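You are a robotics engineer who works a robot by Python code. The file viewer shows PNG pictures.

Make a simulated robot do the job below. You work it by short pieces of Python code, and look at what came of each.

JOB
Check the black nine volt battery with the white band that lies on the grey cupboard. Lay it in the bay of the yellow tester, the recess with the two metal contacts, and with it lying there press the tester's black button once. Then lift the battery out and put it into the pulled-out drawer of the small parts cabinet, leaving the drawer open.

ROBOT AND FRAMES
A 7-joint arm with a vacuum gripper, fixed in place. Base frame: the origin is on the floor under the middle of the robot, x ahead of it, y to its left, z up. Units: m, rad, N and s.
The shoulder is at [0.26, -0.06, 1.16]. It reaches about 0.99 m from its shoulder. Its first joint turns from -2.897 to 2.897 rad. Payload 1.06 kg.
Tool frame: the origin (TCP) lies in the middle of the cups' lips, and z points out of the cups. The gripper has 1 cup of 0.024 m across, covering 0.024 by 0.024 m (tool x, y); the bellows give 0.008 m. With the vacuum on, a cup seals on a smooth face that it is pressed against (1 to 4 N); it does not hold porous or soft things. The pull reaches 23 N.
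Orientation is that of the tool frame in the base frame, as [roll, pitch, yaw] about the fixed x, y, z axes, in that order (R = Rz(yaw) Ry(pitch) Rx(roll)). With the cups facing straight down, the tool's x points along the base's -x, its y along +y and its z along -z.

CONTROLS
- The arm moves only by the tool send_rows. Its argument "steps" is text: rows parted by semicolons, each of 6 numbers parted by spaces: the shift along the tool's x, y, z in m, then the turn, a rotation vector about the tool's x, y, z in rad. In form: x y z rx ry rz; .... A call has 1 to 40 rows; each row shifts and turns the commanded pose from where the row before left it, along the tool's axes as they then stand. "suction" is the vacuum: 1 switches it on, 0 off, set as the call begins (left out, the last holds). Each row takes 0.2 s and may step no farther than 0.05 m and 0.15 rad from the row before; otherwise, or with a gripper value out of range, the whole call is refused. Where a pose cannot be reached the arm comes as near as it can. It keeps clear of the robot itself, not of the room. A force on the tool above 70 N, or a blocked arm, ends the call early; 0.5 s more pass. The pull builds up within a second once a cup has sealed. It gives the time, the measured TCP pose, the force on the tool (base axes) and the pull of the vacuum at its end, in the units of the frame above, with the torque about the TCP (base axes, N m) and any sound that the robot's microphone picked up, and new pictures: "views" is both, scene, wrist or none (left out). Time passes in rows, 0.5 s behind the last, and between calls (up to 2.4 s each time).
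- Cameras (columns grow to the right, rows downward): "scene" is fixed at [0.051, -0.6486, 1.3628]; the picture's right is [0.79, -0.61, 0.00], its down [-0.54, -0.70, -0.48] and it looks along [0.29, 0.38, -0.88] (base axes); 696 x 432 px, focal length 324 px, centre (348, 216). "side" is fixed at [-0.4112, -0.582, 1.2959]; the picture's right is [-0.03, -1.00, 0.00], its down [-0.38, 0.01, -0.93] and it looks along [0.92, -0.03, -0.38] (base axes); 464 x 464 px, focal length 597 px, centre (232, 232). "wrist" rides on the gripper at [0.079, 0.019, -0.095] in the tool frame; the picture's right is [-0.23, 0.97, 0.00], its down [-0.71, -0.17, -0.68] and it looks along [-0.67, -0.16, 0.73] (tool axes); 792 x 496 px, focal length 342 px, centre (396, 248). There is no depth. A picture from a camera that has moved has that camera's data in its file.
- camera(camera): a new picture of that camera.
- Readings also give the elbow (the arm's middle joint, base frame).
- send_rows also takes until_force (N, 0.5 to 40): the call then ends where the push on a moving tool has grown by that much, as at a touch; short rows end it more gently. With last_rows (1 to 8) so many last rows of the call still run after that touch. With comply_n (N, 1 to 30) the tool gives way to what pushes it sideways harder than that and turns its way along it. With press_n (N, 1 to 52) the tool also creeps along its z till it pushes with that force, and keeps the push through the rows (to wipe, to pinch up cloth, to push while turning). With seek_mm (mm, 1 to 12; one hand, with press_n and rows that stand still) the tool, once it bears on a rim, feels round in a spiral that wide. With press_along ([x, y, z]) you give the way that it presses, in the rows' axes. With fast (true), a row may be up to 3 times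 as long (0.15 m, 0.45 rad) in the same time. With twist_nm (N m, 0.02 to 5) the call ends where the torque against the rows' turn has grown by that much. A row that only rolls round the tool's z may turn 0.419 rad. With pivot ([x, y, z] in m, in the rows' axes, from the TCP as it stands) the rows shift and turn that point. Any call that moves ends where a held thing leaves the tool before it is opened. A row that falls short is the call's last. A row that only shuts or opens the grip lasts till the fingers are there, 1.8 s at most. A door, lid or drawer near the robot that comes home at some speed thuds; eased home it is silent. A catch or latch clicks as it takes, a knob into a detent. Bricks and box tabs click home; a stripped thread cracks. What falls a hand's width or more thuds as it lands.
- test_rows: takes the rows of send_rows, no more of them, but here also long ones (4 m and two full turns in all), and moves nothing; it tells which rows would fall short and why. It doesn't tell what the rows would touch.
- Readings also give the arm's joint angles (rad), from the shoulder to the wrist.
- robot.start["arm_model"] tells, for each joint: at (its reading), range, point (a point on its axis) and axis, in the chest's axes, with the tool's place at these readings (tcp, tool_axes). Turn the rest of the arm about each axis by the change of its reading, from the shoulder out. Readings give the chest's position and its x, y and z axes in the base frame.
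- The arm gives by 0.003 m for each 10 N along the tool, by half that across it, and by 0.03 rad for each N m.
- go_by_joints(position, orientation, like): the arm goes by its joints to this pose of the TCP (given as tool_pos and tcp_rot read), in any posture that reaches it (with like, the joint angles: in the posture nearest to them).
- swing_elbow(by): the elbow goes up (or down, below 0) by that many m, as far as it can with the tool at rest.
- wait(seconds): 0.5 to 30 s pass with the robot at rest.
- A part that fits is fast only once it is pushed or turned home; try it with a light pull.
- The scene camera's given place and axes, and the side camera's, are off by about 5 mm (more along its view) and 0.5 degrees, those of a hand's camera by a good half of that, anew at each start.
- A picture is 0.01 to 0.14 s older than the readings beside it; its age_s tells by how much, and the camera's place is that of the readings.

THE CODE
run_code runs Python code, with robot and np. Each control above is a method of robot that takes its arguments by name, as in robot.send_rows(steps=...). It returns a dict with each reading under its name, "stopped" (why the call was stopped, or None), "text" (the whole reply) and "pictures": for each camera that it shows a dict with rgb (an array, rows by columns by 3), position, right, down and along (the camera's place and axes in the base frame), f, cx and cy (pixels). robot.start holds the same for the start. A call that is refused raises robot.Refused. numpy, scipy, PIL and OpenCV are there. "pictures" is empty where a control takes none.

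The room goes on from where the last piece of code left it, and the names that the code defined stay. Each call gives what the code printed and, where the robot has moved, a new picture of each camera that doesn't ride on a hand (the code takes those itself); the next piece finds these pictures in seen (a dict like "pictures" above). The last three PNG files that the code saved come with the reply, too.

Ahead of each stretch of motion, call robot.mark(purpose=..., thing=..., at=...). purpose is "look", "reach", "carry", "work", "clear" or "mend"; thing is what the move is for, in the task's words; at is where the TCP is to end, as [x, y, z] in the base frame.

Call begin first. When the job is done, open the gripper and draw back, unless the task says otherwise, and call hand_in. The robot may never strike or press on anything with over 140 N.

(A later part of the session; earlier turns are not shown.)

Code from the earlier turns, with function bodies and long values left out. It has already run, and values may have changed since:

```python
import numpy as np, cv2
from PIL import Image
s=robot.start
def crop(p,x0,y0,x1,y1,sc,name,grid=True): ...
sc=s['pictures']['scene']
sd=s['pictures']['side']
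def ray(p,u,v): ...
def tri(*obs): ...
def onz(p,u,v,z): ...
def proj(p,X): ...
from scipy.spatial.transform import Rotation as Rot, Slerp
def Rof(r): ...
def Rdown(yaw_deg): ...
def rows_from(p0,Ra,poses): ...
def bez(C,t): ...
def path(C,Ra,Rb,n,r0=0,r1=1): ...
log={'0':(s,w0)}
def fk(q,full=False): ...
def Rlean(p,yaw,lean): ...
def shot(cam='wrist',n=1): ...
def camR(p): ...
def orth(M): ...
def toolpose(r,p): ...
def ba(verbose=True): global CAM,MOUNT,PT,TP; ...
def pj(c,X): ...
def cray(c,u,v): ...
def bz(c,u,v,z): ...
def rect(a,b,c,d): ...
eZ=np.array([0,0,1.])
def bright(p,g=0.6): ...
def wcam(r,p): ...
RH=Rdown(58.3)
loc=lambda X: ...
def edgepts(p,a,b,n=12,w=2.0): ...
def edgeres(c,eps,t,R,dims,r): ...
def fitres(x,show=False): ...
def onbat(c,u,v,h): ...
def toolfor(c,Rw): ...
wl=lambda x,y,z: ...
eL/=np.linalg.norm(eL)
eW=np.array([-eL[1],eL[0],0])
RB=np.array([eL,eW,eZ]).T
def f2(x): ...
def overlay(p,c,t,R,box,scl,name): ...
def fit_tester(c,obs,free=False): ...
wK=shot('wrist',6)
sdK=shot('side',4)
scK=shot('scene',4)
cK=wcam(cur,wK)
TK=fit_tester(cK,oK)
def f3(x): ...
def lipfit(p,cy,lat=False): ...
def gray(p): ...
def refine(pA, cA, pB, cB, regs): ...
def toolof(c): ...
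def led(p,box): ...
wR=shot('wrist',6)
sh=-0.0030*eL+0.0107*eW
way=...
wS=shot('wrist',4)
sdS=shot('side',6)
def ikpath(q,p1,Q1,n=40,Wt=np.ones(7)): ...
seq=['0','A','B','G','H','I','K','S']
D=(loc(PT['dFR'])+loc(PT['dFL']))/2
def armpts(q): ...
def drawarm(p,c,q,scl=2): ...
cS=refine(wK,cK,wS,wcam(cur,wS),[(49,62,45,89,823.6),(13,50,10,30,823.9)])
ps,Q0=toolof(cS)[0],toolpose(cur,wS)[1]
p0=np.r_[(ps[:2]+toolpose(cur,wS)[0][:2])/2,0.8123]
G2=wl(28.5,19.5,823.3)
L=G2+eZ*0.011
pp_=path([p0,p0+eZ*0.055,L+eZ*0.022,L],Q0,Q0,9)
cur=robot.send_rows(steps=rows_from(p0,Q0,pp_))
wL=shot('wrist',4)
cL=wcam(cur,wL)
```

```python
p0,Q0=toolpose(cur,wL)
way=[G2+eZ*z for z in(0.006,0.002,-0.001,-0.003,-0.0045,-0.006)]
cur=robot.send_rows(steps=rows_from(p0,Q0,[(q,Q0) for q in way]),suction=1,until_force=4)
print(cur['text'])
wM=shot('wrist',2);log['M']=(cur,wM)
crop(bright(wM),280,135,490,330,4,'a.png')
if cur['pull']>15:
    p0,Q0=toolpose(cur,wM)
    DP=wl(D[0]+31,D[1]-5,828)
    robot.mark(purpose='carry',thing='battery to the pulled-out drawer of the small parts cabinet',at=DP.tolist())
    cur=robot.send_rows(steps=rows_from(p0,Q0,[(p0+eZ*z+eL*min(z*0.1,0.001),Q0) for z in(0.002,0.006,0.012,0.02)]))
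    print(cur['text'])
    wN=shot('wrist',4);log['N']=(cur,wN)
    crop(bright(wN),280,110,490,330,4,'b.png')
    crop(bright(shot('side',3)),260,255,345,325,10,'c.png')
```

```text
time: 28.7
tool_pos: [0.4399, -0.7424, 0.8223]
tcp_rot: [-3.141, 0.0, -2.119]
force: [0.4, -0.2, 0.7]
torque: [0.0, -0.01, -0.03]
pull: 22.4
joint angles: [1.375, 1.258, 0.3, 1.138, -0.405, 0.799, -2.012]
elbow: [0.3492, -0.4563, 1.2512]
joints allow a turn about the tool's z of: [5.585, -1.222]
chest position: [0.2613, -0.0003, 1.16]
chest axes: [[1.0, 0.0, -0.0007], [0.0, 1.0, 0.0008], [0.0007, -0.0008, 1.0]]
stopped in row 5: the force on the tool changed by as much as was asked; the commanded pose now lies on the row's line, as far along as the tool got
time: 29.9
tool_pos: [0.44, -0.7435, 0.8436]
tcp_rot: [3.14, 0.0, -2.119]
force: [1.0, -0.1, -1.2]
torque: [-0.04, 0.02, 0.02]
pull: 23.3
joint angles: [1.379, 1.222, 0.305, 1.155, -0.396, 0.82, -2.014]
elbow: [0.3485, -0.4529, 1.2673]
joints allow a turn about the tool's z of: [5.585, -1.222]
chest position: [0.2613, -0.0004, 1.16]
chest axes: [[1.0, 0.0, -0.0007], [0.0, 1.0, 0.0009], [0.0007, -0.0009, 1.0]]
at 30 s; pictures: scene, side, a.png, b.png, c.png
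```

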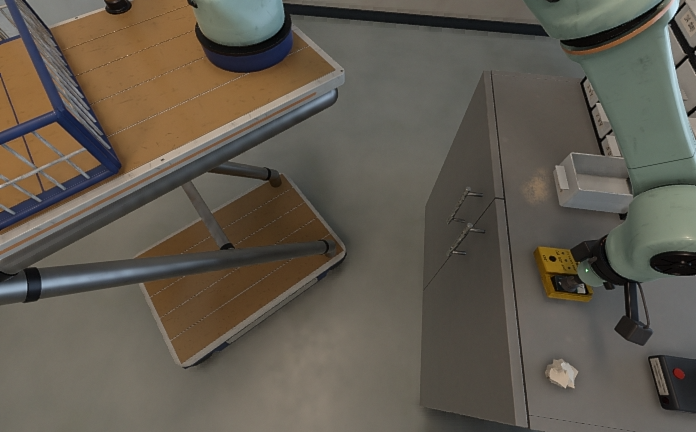

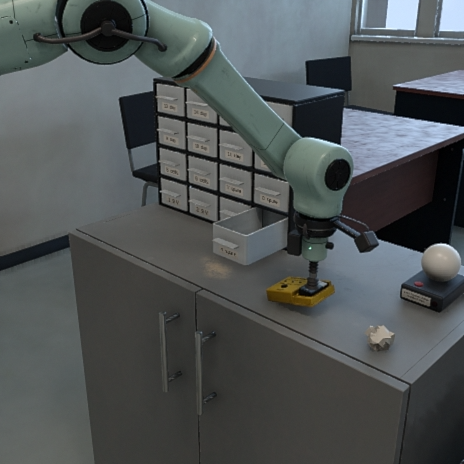

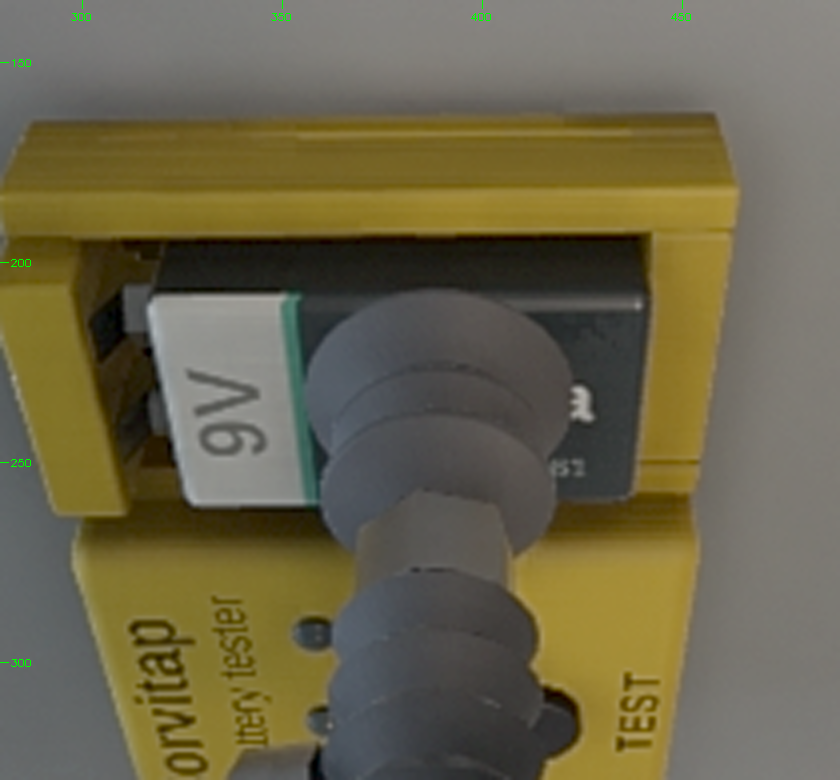

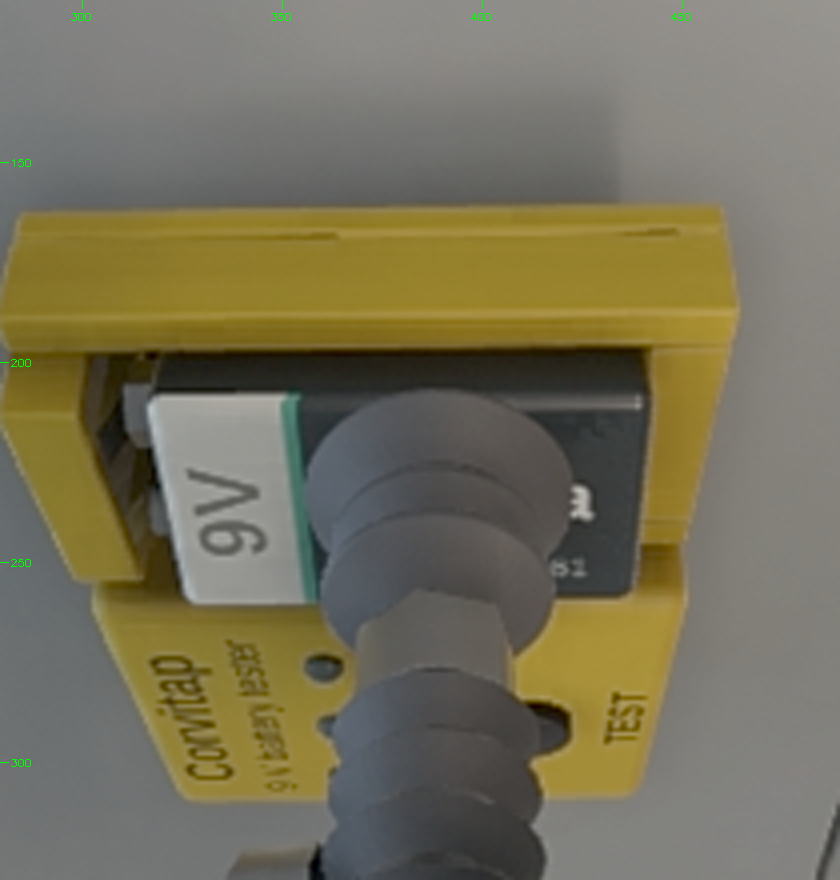

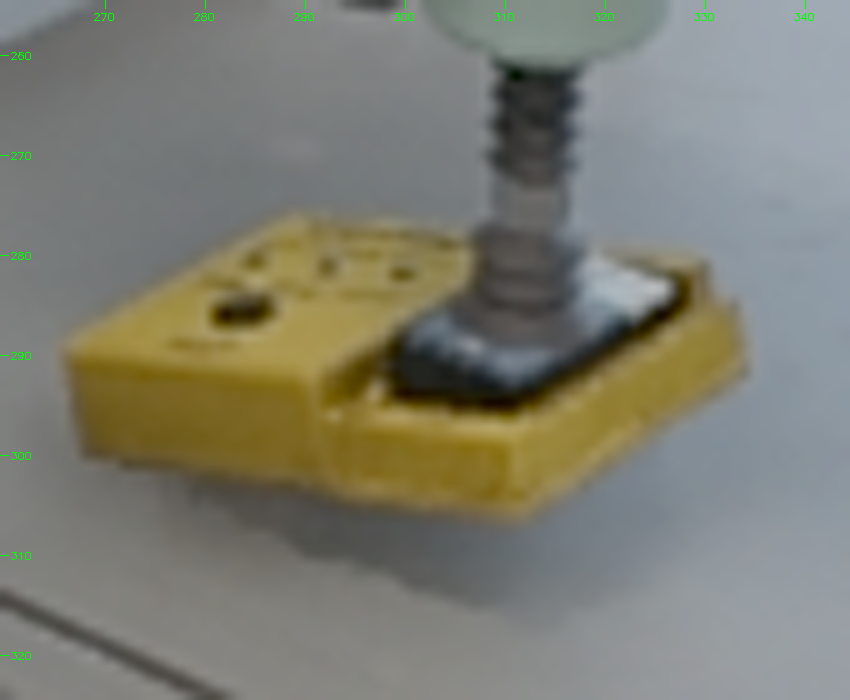

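```python
pM,QM=toolpose(*log['M']);print(loc(pM))
pN=pM+eZ*0.02+eL*0.001
piv=pM+eL*(0.0095-0.0283)+eZ*(0.8157-0.8225)
def pitched(th):
    R=Rot.from_rotvec(-eW*np.radians(th)).as_matrix();return piv+R@(pM-piv)-eZ*0.0005*th/12,R@QM
poses=[(pM+eZ*z+eL*min(z*0.1,0.001),QM) for z in(0.016,0.009,0.003,0.0)]+[pitched(t) for t in(1.5,4,7,10,12)]
robot.mark(purpose='mend',thing='battery pinched in the bay of the yellow tester',at=poses[-1][0].tolist())
rows=rows_from(pN,QM,poses);print(robot.test_rows(steps=rows)['text'])
cur=robot.send_rows(steps=rows,until_force=12)
print(cur['text'])
wT=shot('wrist',4);log['T']=(cur,wT)
print(loc(toolpose(cur,wT)[0]),loc(poses[-1][0]))
crop(bright(wT),260,130,490,345,4,'a.png')
crop(bright(shot('side',3)),260,255,345,325,10,'b.png')
```

```text
[ 28.6859  20.1923 822.7865]
every row is in reach
time: 32.1
tool_pos: [0.4383, -0.7416, 0.8272]
tcp_rot: [-2.937, -0.047, -2.128]
force: [0.4, -0.6, 0.6]
torque: [0.02, 0.0, 0.0]
pull: 23.2
joint angles: [1.429, 1.182, 0.307, 1.328, -0.37, 0.494, -2.042]
elbow: [0.3279, -0.4513, 1.2819]
joints allow a turn about the tool's z of: [5.76, -1.396]
chest position: [0.2612, -0.0002, 1.1601]
chest axes: [[1.0, 0.0001, -0.0006], [-0.0001, 1.0, 0.0007], [0.0006, -0.0007, 1.0]]
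[ 26.8397  19.1851 827.8589] [ 26.8613  20.1923 826.0466]
at 32 s; pictures: scene, side, a.png, b.png
```

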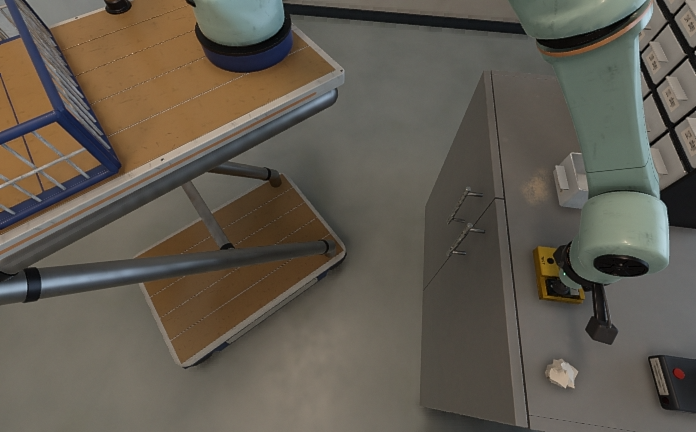

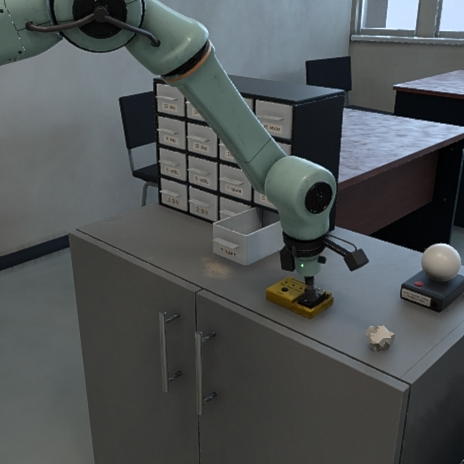

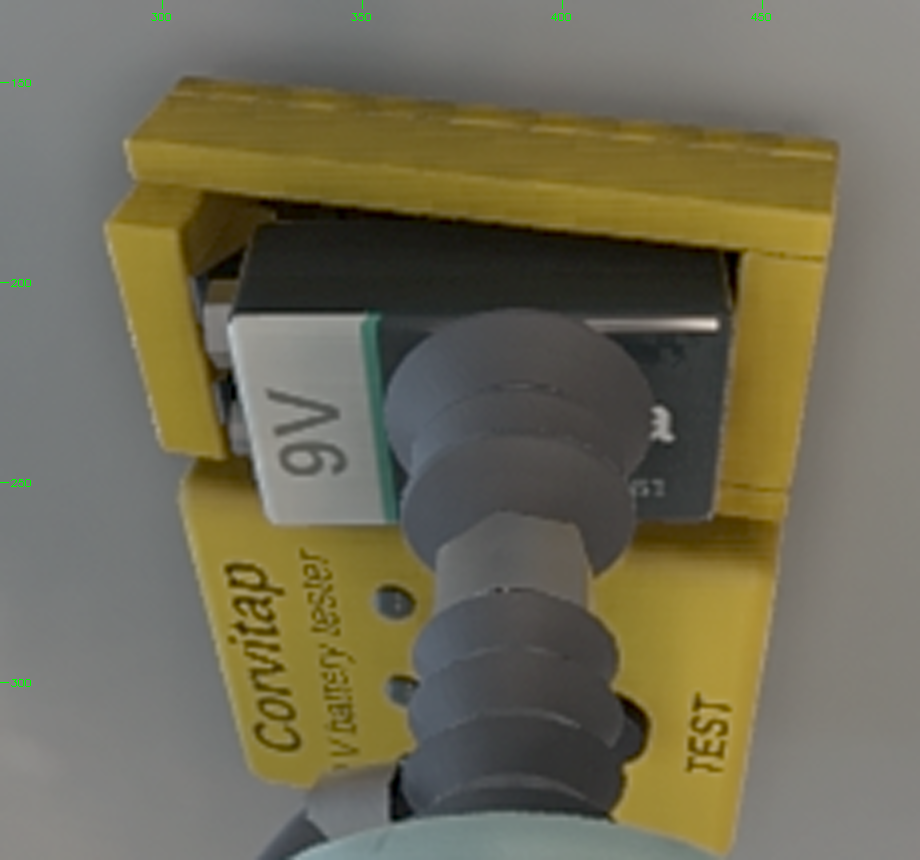

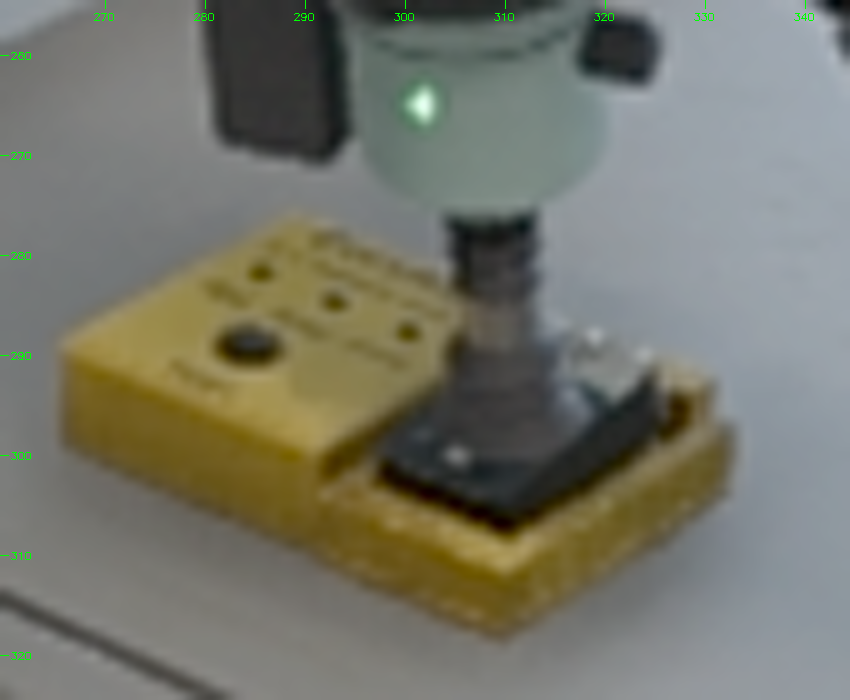

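```python
p0,Q0=toolpose(cur,wT)
robot.mark(purpose='carry',thing='battery to the pulled-out drawer of the small parts cabinet',at=DP.tolist())
cur=robot.send_rows(steps=rows_from(p0,Q0,[(p0+eZ*z,Q0) for z in(0.003,0.009,0.016,0.021)]))
print(cur['text'])
wU=shot('wrist',3);log['U']=(cur,wU)
crop(bright(wU),260,100,490,325,4,'a.png')
crop(bright(shot('side',3)),260,245,345,325,10,'b.png')
p0,Q0=toolpose(cur,wU)
V=DP.copy();V[2]=0.915
pp_=path([p0,p0+eZ*0.11,V+eZ*0.04-0.06*eW-0.02*eL,V],Q0,RH,13)
q=np.array(cur['joint angles'])
for a,b in pp_:
    q=ikpath(q,a,b,8);ap=loc(armpts(q));m=(ap[:,1]>165)&(ap[:,2]<1120)
    print(loc(a).round(0),ap[m,0].max().round(0) if m.any() else None)
```

```text
time: 33.8
tool_pos: [0.4376, -0.7416, 0.848]
tcp_rot: [-2.939, -0.047, -2.128]
force: [0.6, 0.2, -0.5]
torque: [-0.01, -0.01, 0.0]
pull: 22.9
joint angles: [1.435, 1.143, 0.316, 1.346, -0.365, 0.518, -2.042]
elbow: [0.3253, -0.4469, 1.2957]
joints allow a turn about the tool's z of: [5.76, -1.396]
chest position: [0.2612, -0.0002, 1.1601]
chest axes: [[1.0, 0.0, -0.0006], [0.0, 1.0, 0.0007], [0.0006, -0.0007, 1.0]]
[ 26.  21. 853.] None
[ 27.  22. 866.] None
[ 29.  27. 885.] None
[ 33.  41. 906.] None
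[ 40.  62. 923.] 52.0
[ 50.  90. 935.] 75.0
[ 60. 120. 940.] 88.0
[ 70. 150. 940.] 101.0
[ 79. 177. 936.] 116.0
[ 87. 200. 930.] 128.0
[ 93. 218. 923.] 137.0
[ 96. 229. 917.] 143.0
[ 98. 233. 915.] 145.0
at 34 s; pictures: scene, side, a.png, b.png
```

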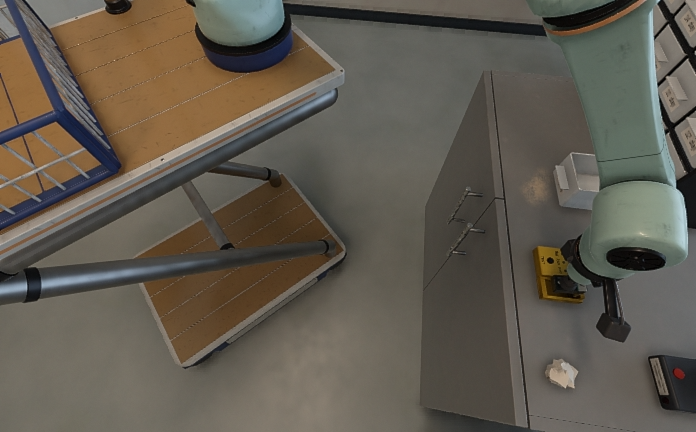

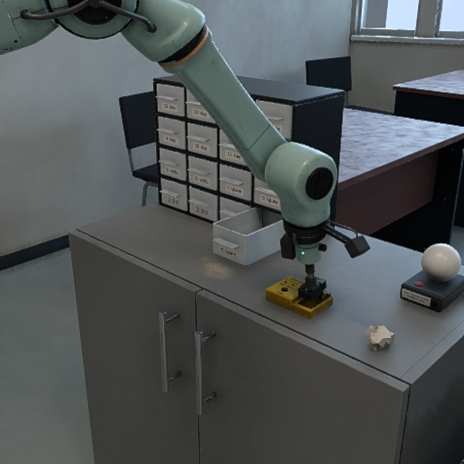

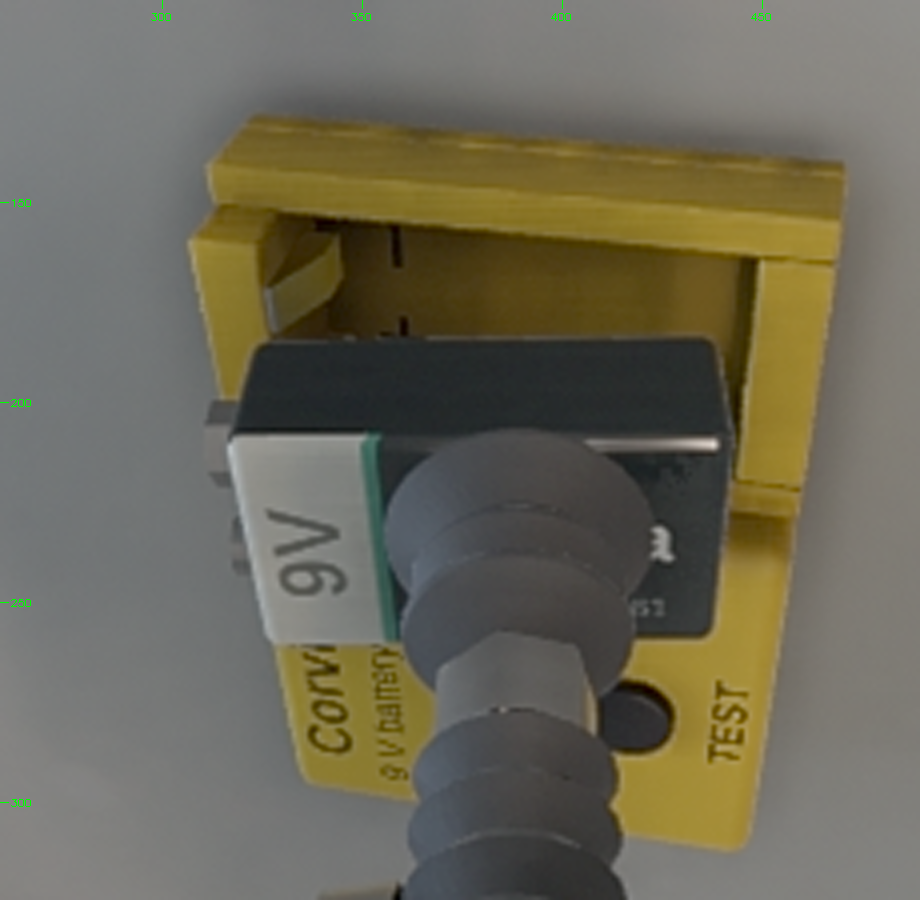

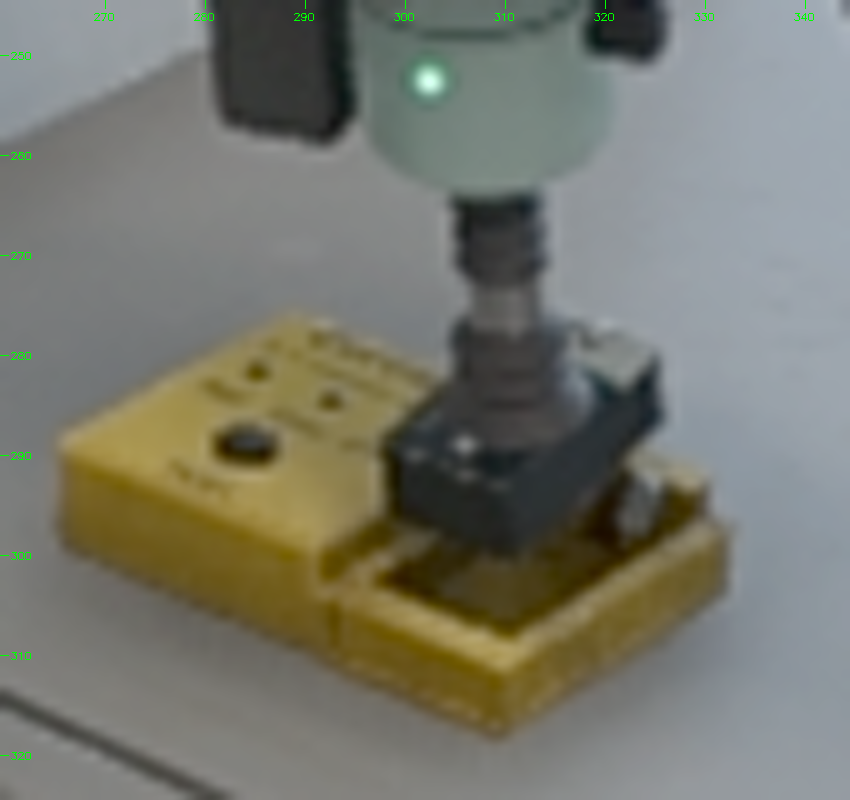

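```python
rows=rows_from(p0,Q0,pp_);print(robot.test_rows(steps=rows)['text'])
cur=robot.send_rows(steps=rows)
print(cur['text'])
wV=shot('wrist',3);log['V']=(cur,wV);cV=wcam(cur,wV)
print(loc(toolof(cV)[0]))
for k in ['dFR','dFL','dBR','dFRb','cabFRb']: print(k,pj(cV,PT[k]).round(1))
crop(wV,0,0,792,496,2,'a.png')
sdV=shot('side',3)
crop(bright(sdV),170,60,340,280,5,'b.png')
```

```text
every row is in reach
time: 36.8
tool_pos: [0.6395, -0.6429, 0.912]
tcp_rot: [-3.137, -0.008, -2.124]
force: [0.2, -0.3, -0.3]
torque: [0.02, 0.01, 0.02]
pull: 22.9
joint angles: [1.059, 1.072, 0.293, 1.269, -0.354, 0.841, -1.695]
elbow: [0.4559, -0.3889, 1.3238]
joints allow a turn about the tool's z of: [5.411, -1.745]
chest position: [0.2614, -0.0002, 1.16]
chest axes: [[1.0, 0.0, -0.0008], [0.0, 1.0, 0.0007], [0.0008, -0.0007, 1.0]]
[ 98.1406 232.0606 912.5899]
dFR [471.4  94. ]
dFL [447.2 251.3]
dBR [166.4  92.7]
dFRb [454.1  52.4]
cabFRb [227.1  24.7]
at 37 s; pictures: scene, side, a.png, b.png
```

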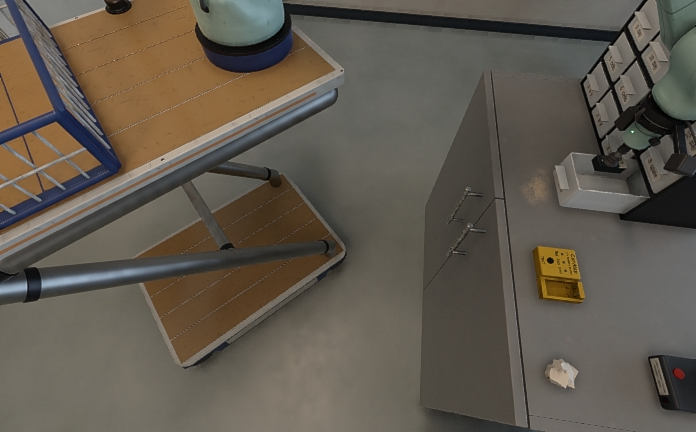

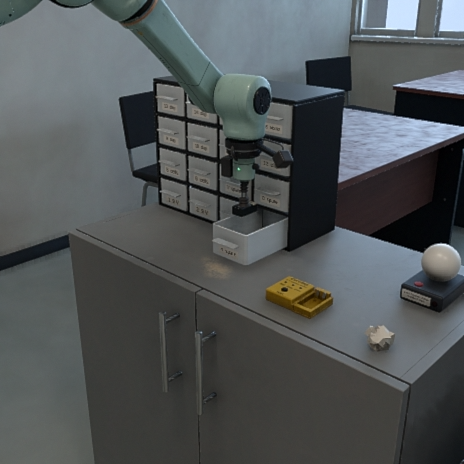

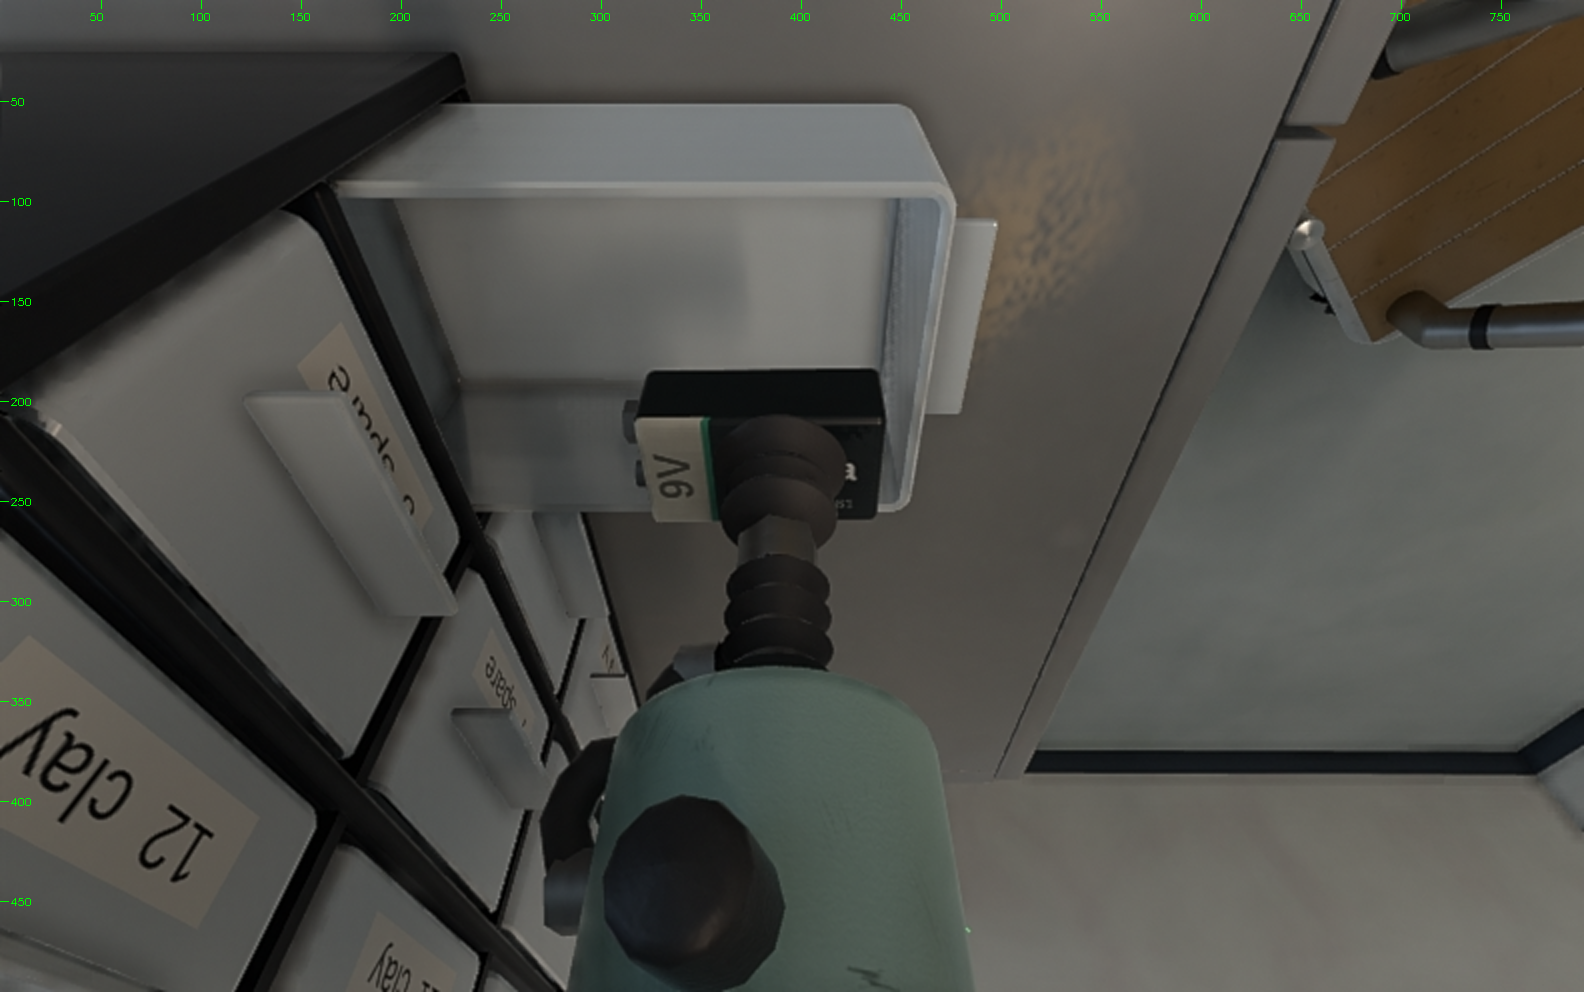

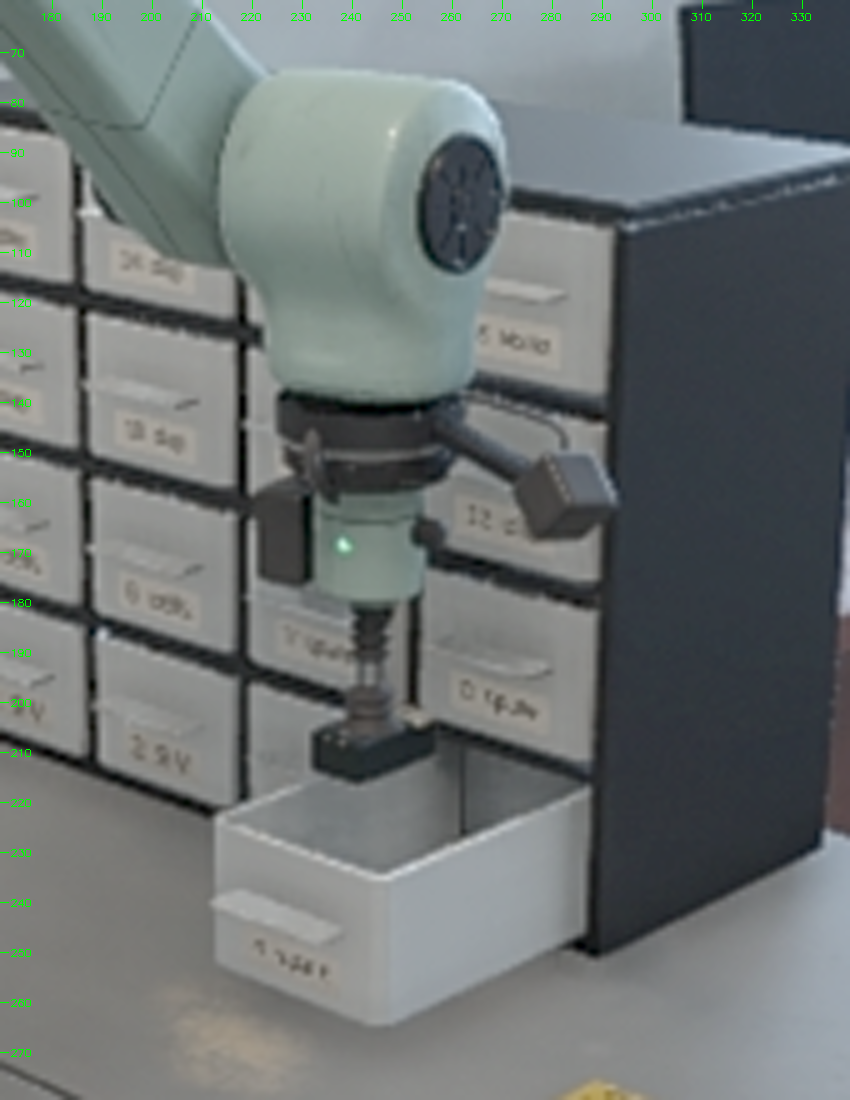

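```python
print('handle',loc(bz(cV,122,199,0.914)).round(0),'front inner',loc(bz(cV,468,105,0.8707)).round(0),'floor',loc(bz(cV,232,190,0.8135)).round(0))
p0,Q0=toolpose(cur,wV)
way=[np.r_[DP[:2],z] for z in(0.905,0.885,0.865,0.845,0.838,0.834,0.832,0.830,0.8285,0.827,0.8255,0.824)]
cur=robot.send_rows(steps=rows_from(p0,Q0,[(q,Q0) for q in way]),until_force=3)
print(cur['text'])
wW=shot('wrist',3);log['W']=(cur,wW);print(loc(toolpose(cur,wW)[0]))
crop(bright(wW),0,0,792,496,1.5,'a.png')
sdW=shot('side',3)
crop(bright(sdW),170,90,340,280,5,'b.png')
```

```text
handle [188. 216. 914.] front inner [ 67. 200. 871.] floor [207. 278. 814.]
time: 41.5
tool_pos: [0.6385, -0.6405, 0.8288]
tcp_rot: [-3.137, -0.008, -2.124]
force: [-0.3, 0.5, 0.6]
torque: [0.04, 0.02, -0.02]
pull: 23.3
joint angles: [1.044, 1.213, 0.271, 1.222, -0.382, 0.747, -1.681]
elbow: [0.4666, -0.4023, 1.2689]
joints allow a turn about the tool's z of: [5.236, -1.745]
chest position: [0.2614, -0.0002, 1.16]
chest axes: [[1.0, 0.0, -0.0008], [0.0, 1.0, 0.0007], [0.0008, -0.0007, 1.0]]
stopped in row 11: the force on the tool changed by as much as was asked; the commanded pose now lies on the row's line, as far along as the tool got
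[ 96.805  233.3201 829.585 ]
at 42 s; pictures: scene, side, a.png, b.png
```

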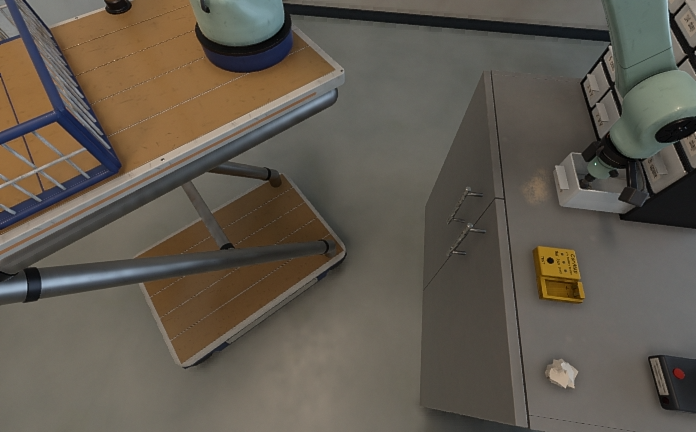

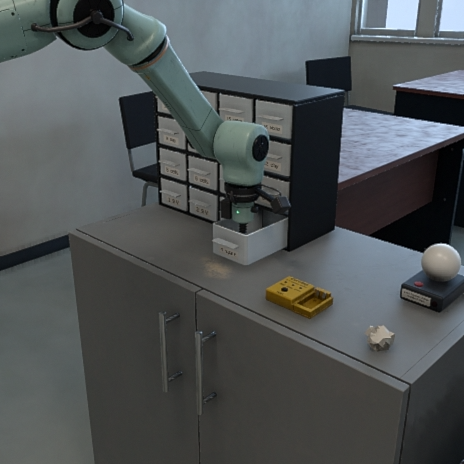

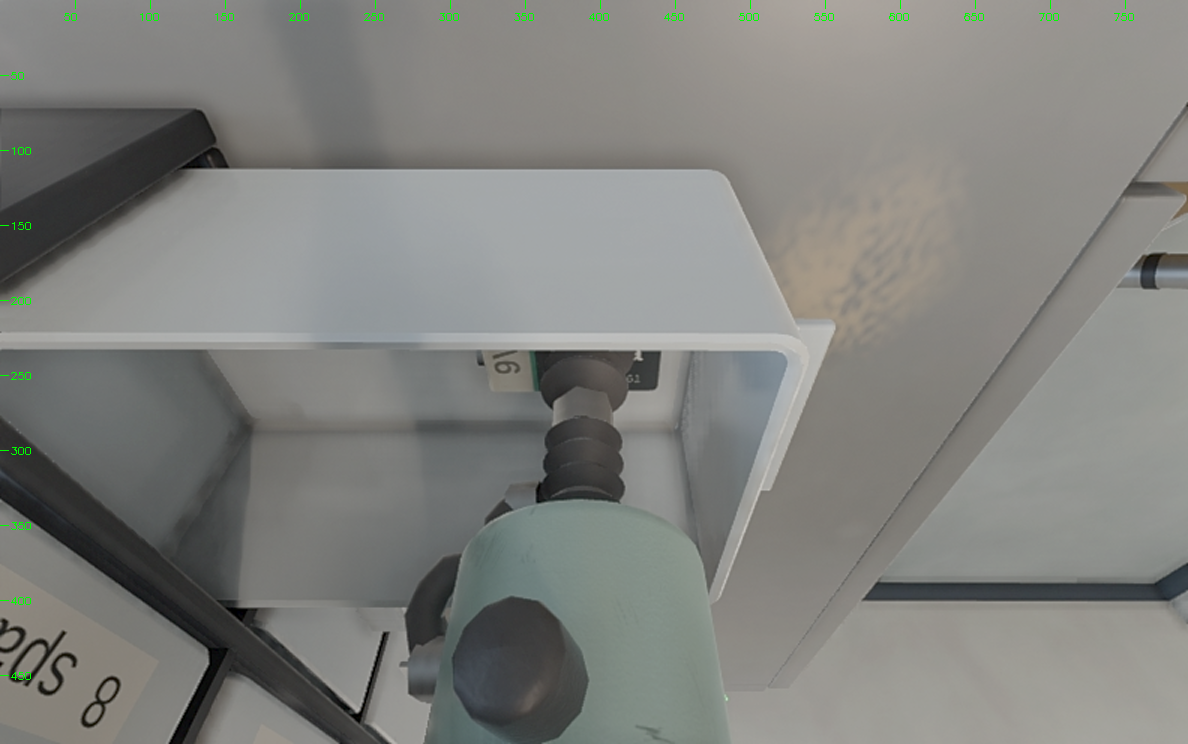

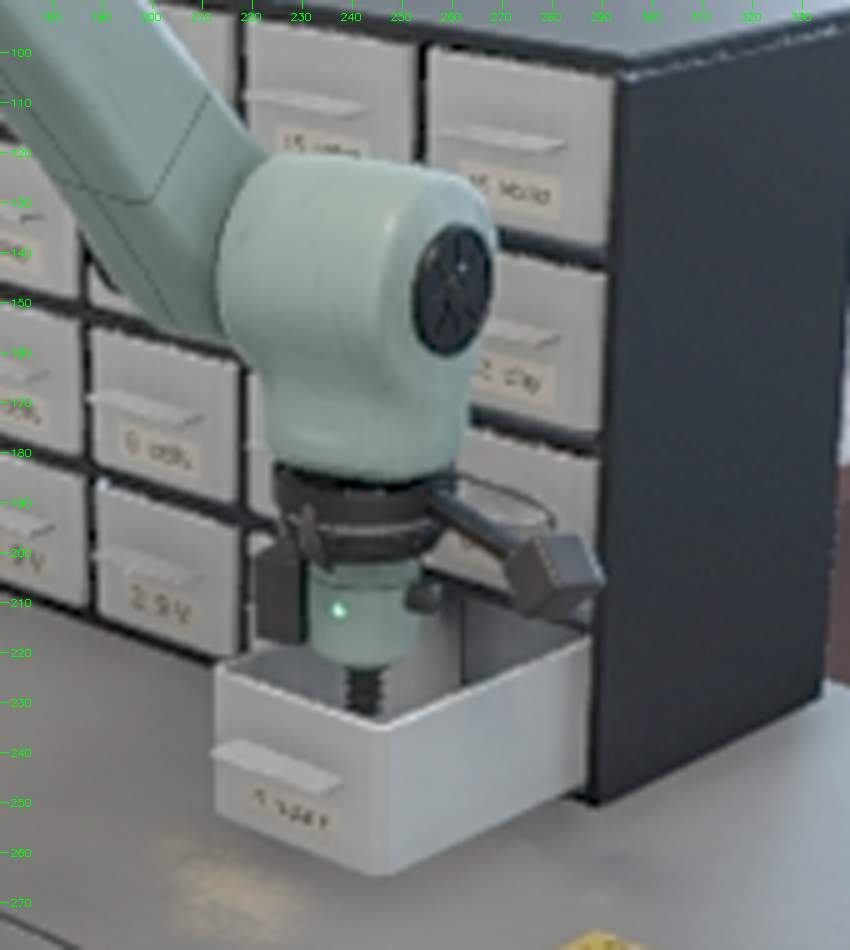

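```python
p0,Q0=toolpose(cur,wW)
F=wl(30,228,975)
robot.mark(purpose='clear',thing='battery in the pulled-out drawer',at=F.tolist())
cur=robot.send_rows(steps='0 0 0 0 0 0',suction=0)
if cur['pull']>2: cur=robot.wait(seconds=0.5)
print(cur['text']);assert cur['pull']<2
cur=robot.send_rows(steps=rows_from(p0,Q0,path([p0,p0+eZ*0.08,p0+eZ*0.125-eL*0.01,F],Q0,Q0,9)))
print(cur['text'])
wF=shot('wrist',3);crop(bright(wF),0,0,792,496,1.5,'a.png')
sdF=shot('side',4);scF=shot('scene',4)
Image.fromarray(cv2.resize(np.hstack([sd['rgb'][60:370,140:464],sdF['rgb'][60:370,140:464]]),None,fx=2.2,fy=2.2,interpolation=cv2.INTER_CUBIC)).save('b.png')
Image.fromarray(cv2.resize(np.hstack([sc['rgb'][110:420,510:696],scF['rgb'][110:420,510:696]]),None,fx=3,fy=3,interpolation=cv2.INTER_CUBIC)).save('c.png')
```

```text
time: 42.5
tool_pos: [0.6385, -0.6408, 0.8283]
tcp_rot: [-3.138, -0.008, -2.124]
force: [-0.7, -0.3, 0.3]
mean force: [0.27, 0.25, 0.7]
torque: [0.02, 0.0, 0.01]
pull: 0.1
joint angles: [1.044, 1.211, 0.271, 1.223, -0.382, 0.747, -1.681]
elbow: [0.4691, -0.4022, 1.2702]
joints allow a turn about the tool's z of: [5.236, -1.745]
chest position: [0.2612, -0.001, 1.16]
chest axes: [[1.0, 0.0, -0.0011], [0.0, 1.0, 0.0014], [0.0011, -0.0014, 1.0]]
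time: 44.5
tool_pos: [0.5903, -0.5995, 0.9751]
tcp_rot: [-3.137, -0.008, -2.124]
force: [0.6, -0.1, -0.3]
torque: [0.0, 0.01, -0.01]
pull: 0.0
joint angles: [1.1, 0.838, 0.281, 1.566, -0.305, 0.773, -1.707]
elbow: [0.4213, -0.3507, 1.4072]
joints allow a turn about the tool's z of: [5.585, -1.745]
chest position: [0.2612, -0.0008, 1.16]
chest axes: [[1.0, 0.0, -0.001], [0.0, 1.0, 0.0012], [0.001, -0.0012, 1.0]]
at 45 s; pictures: scene, side, a.png, b.png, c.png
```

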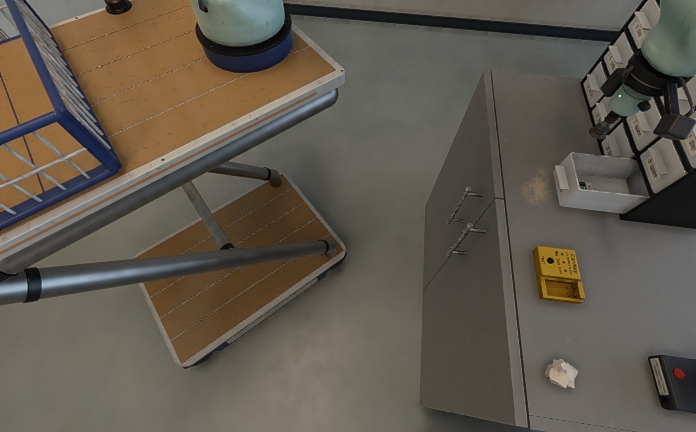

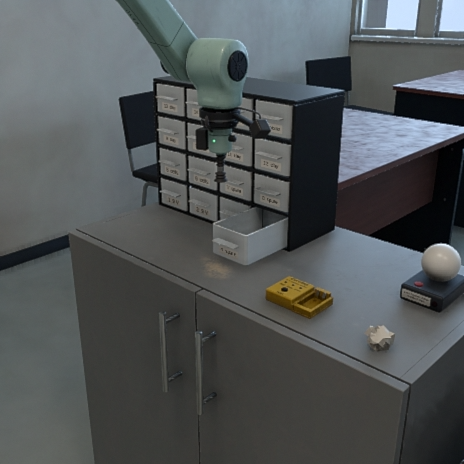

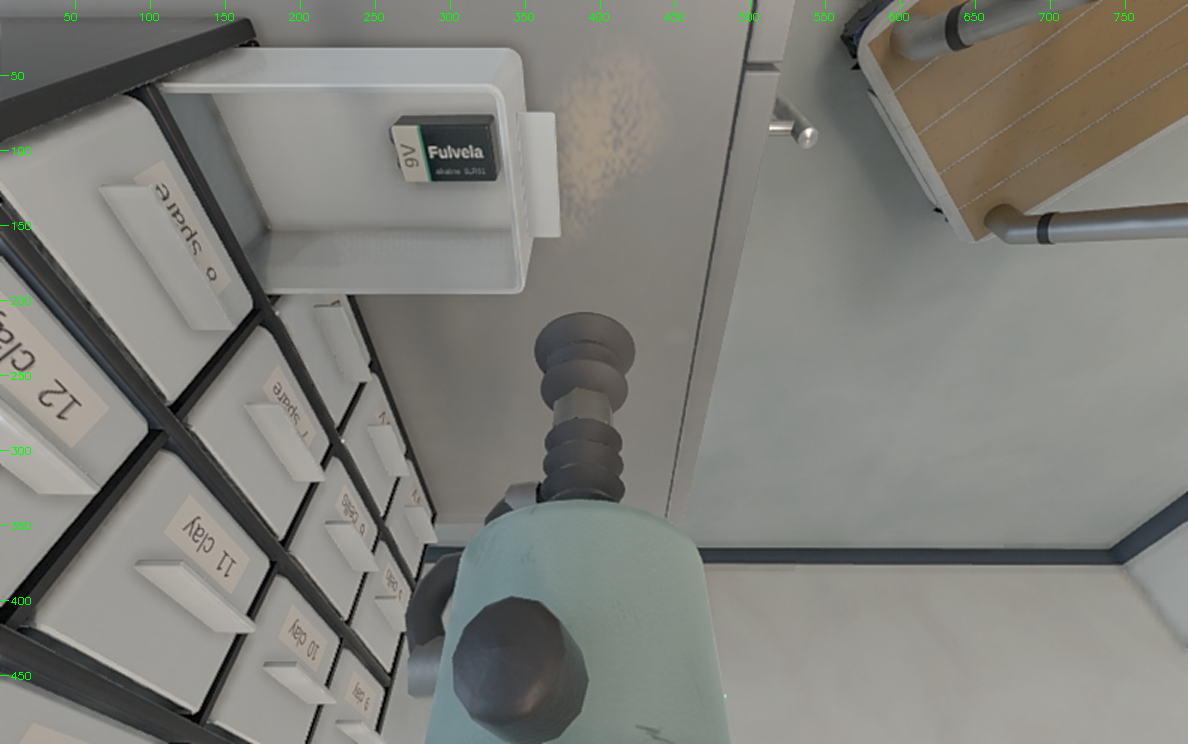

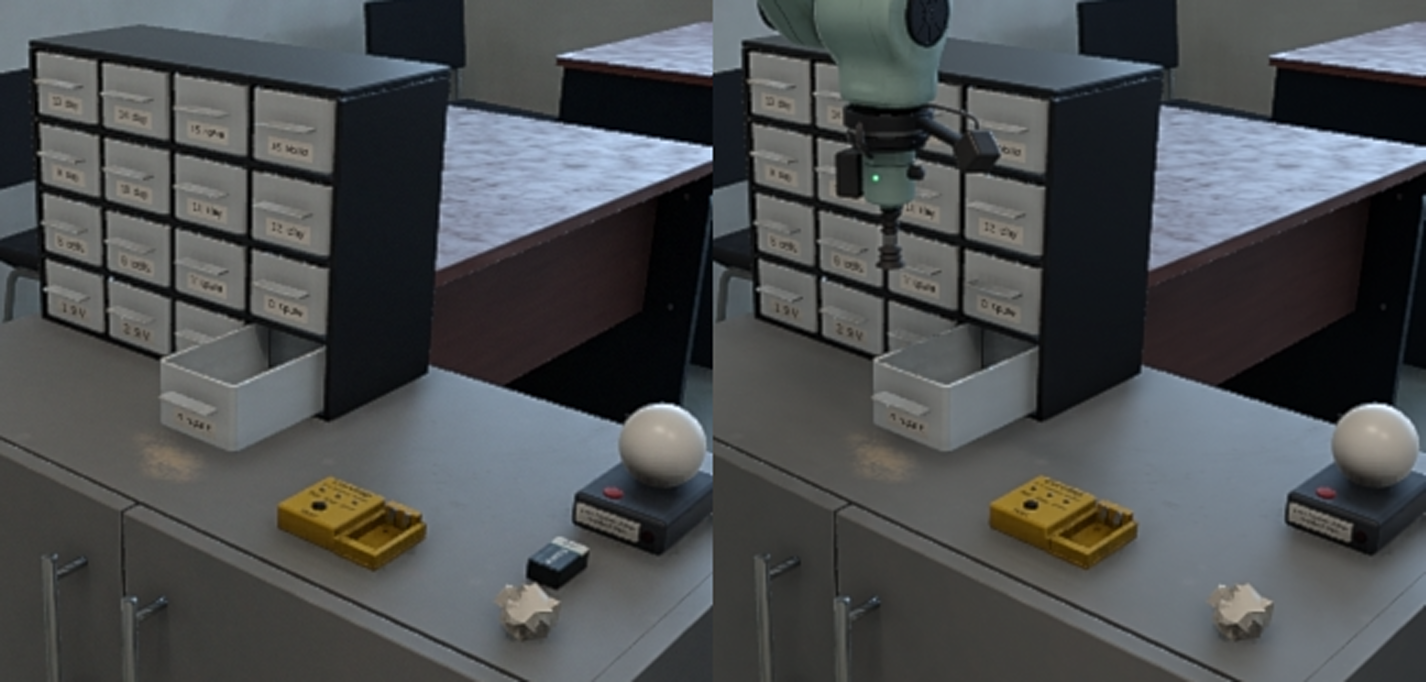

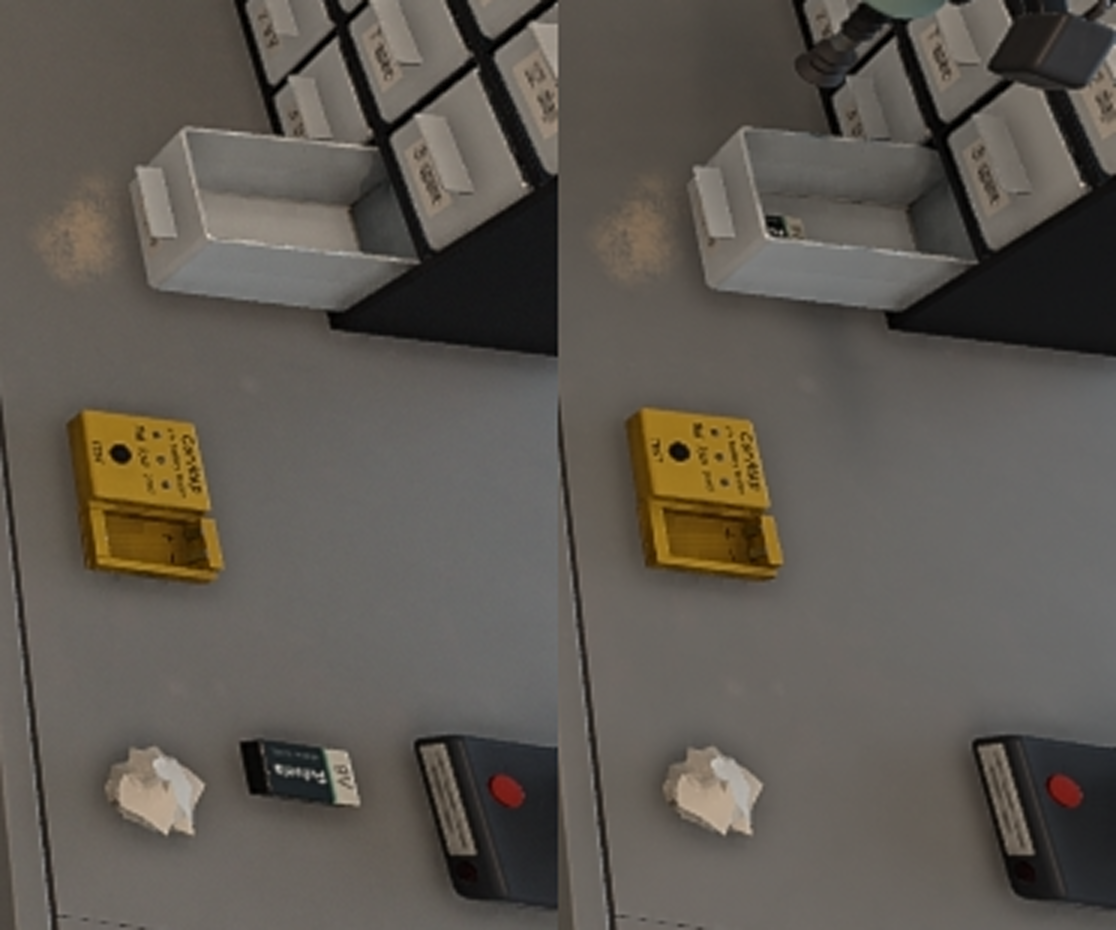

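Request:
hand_in()

```text
Handed in.
```

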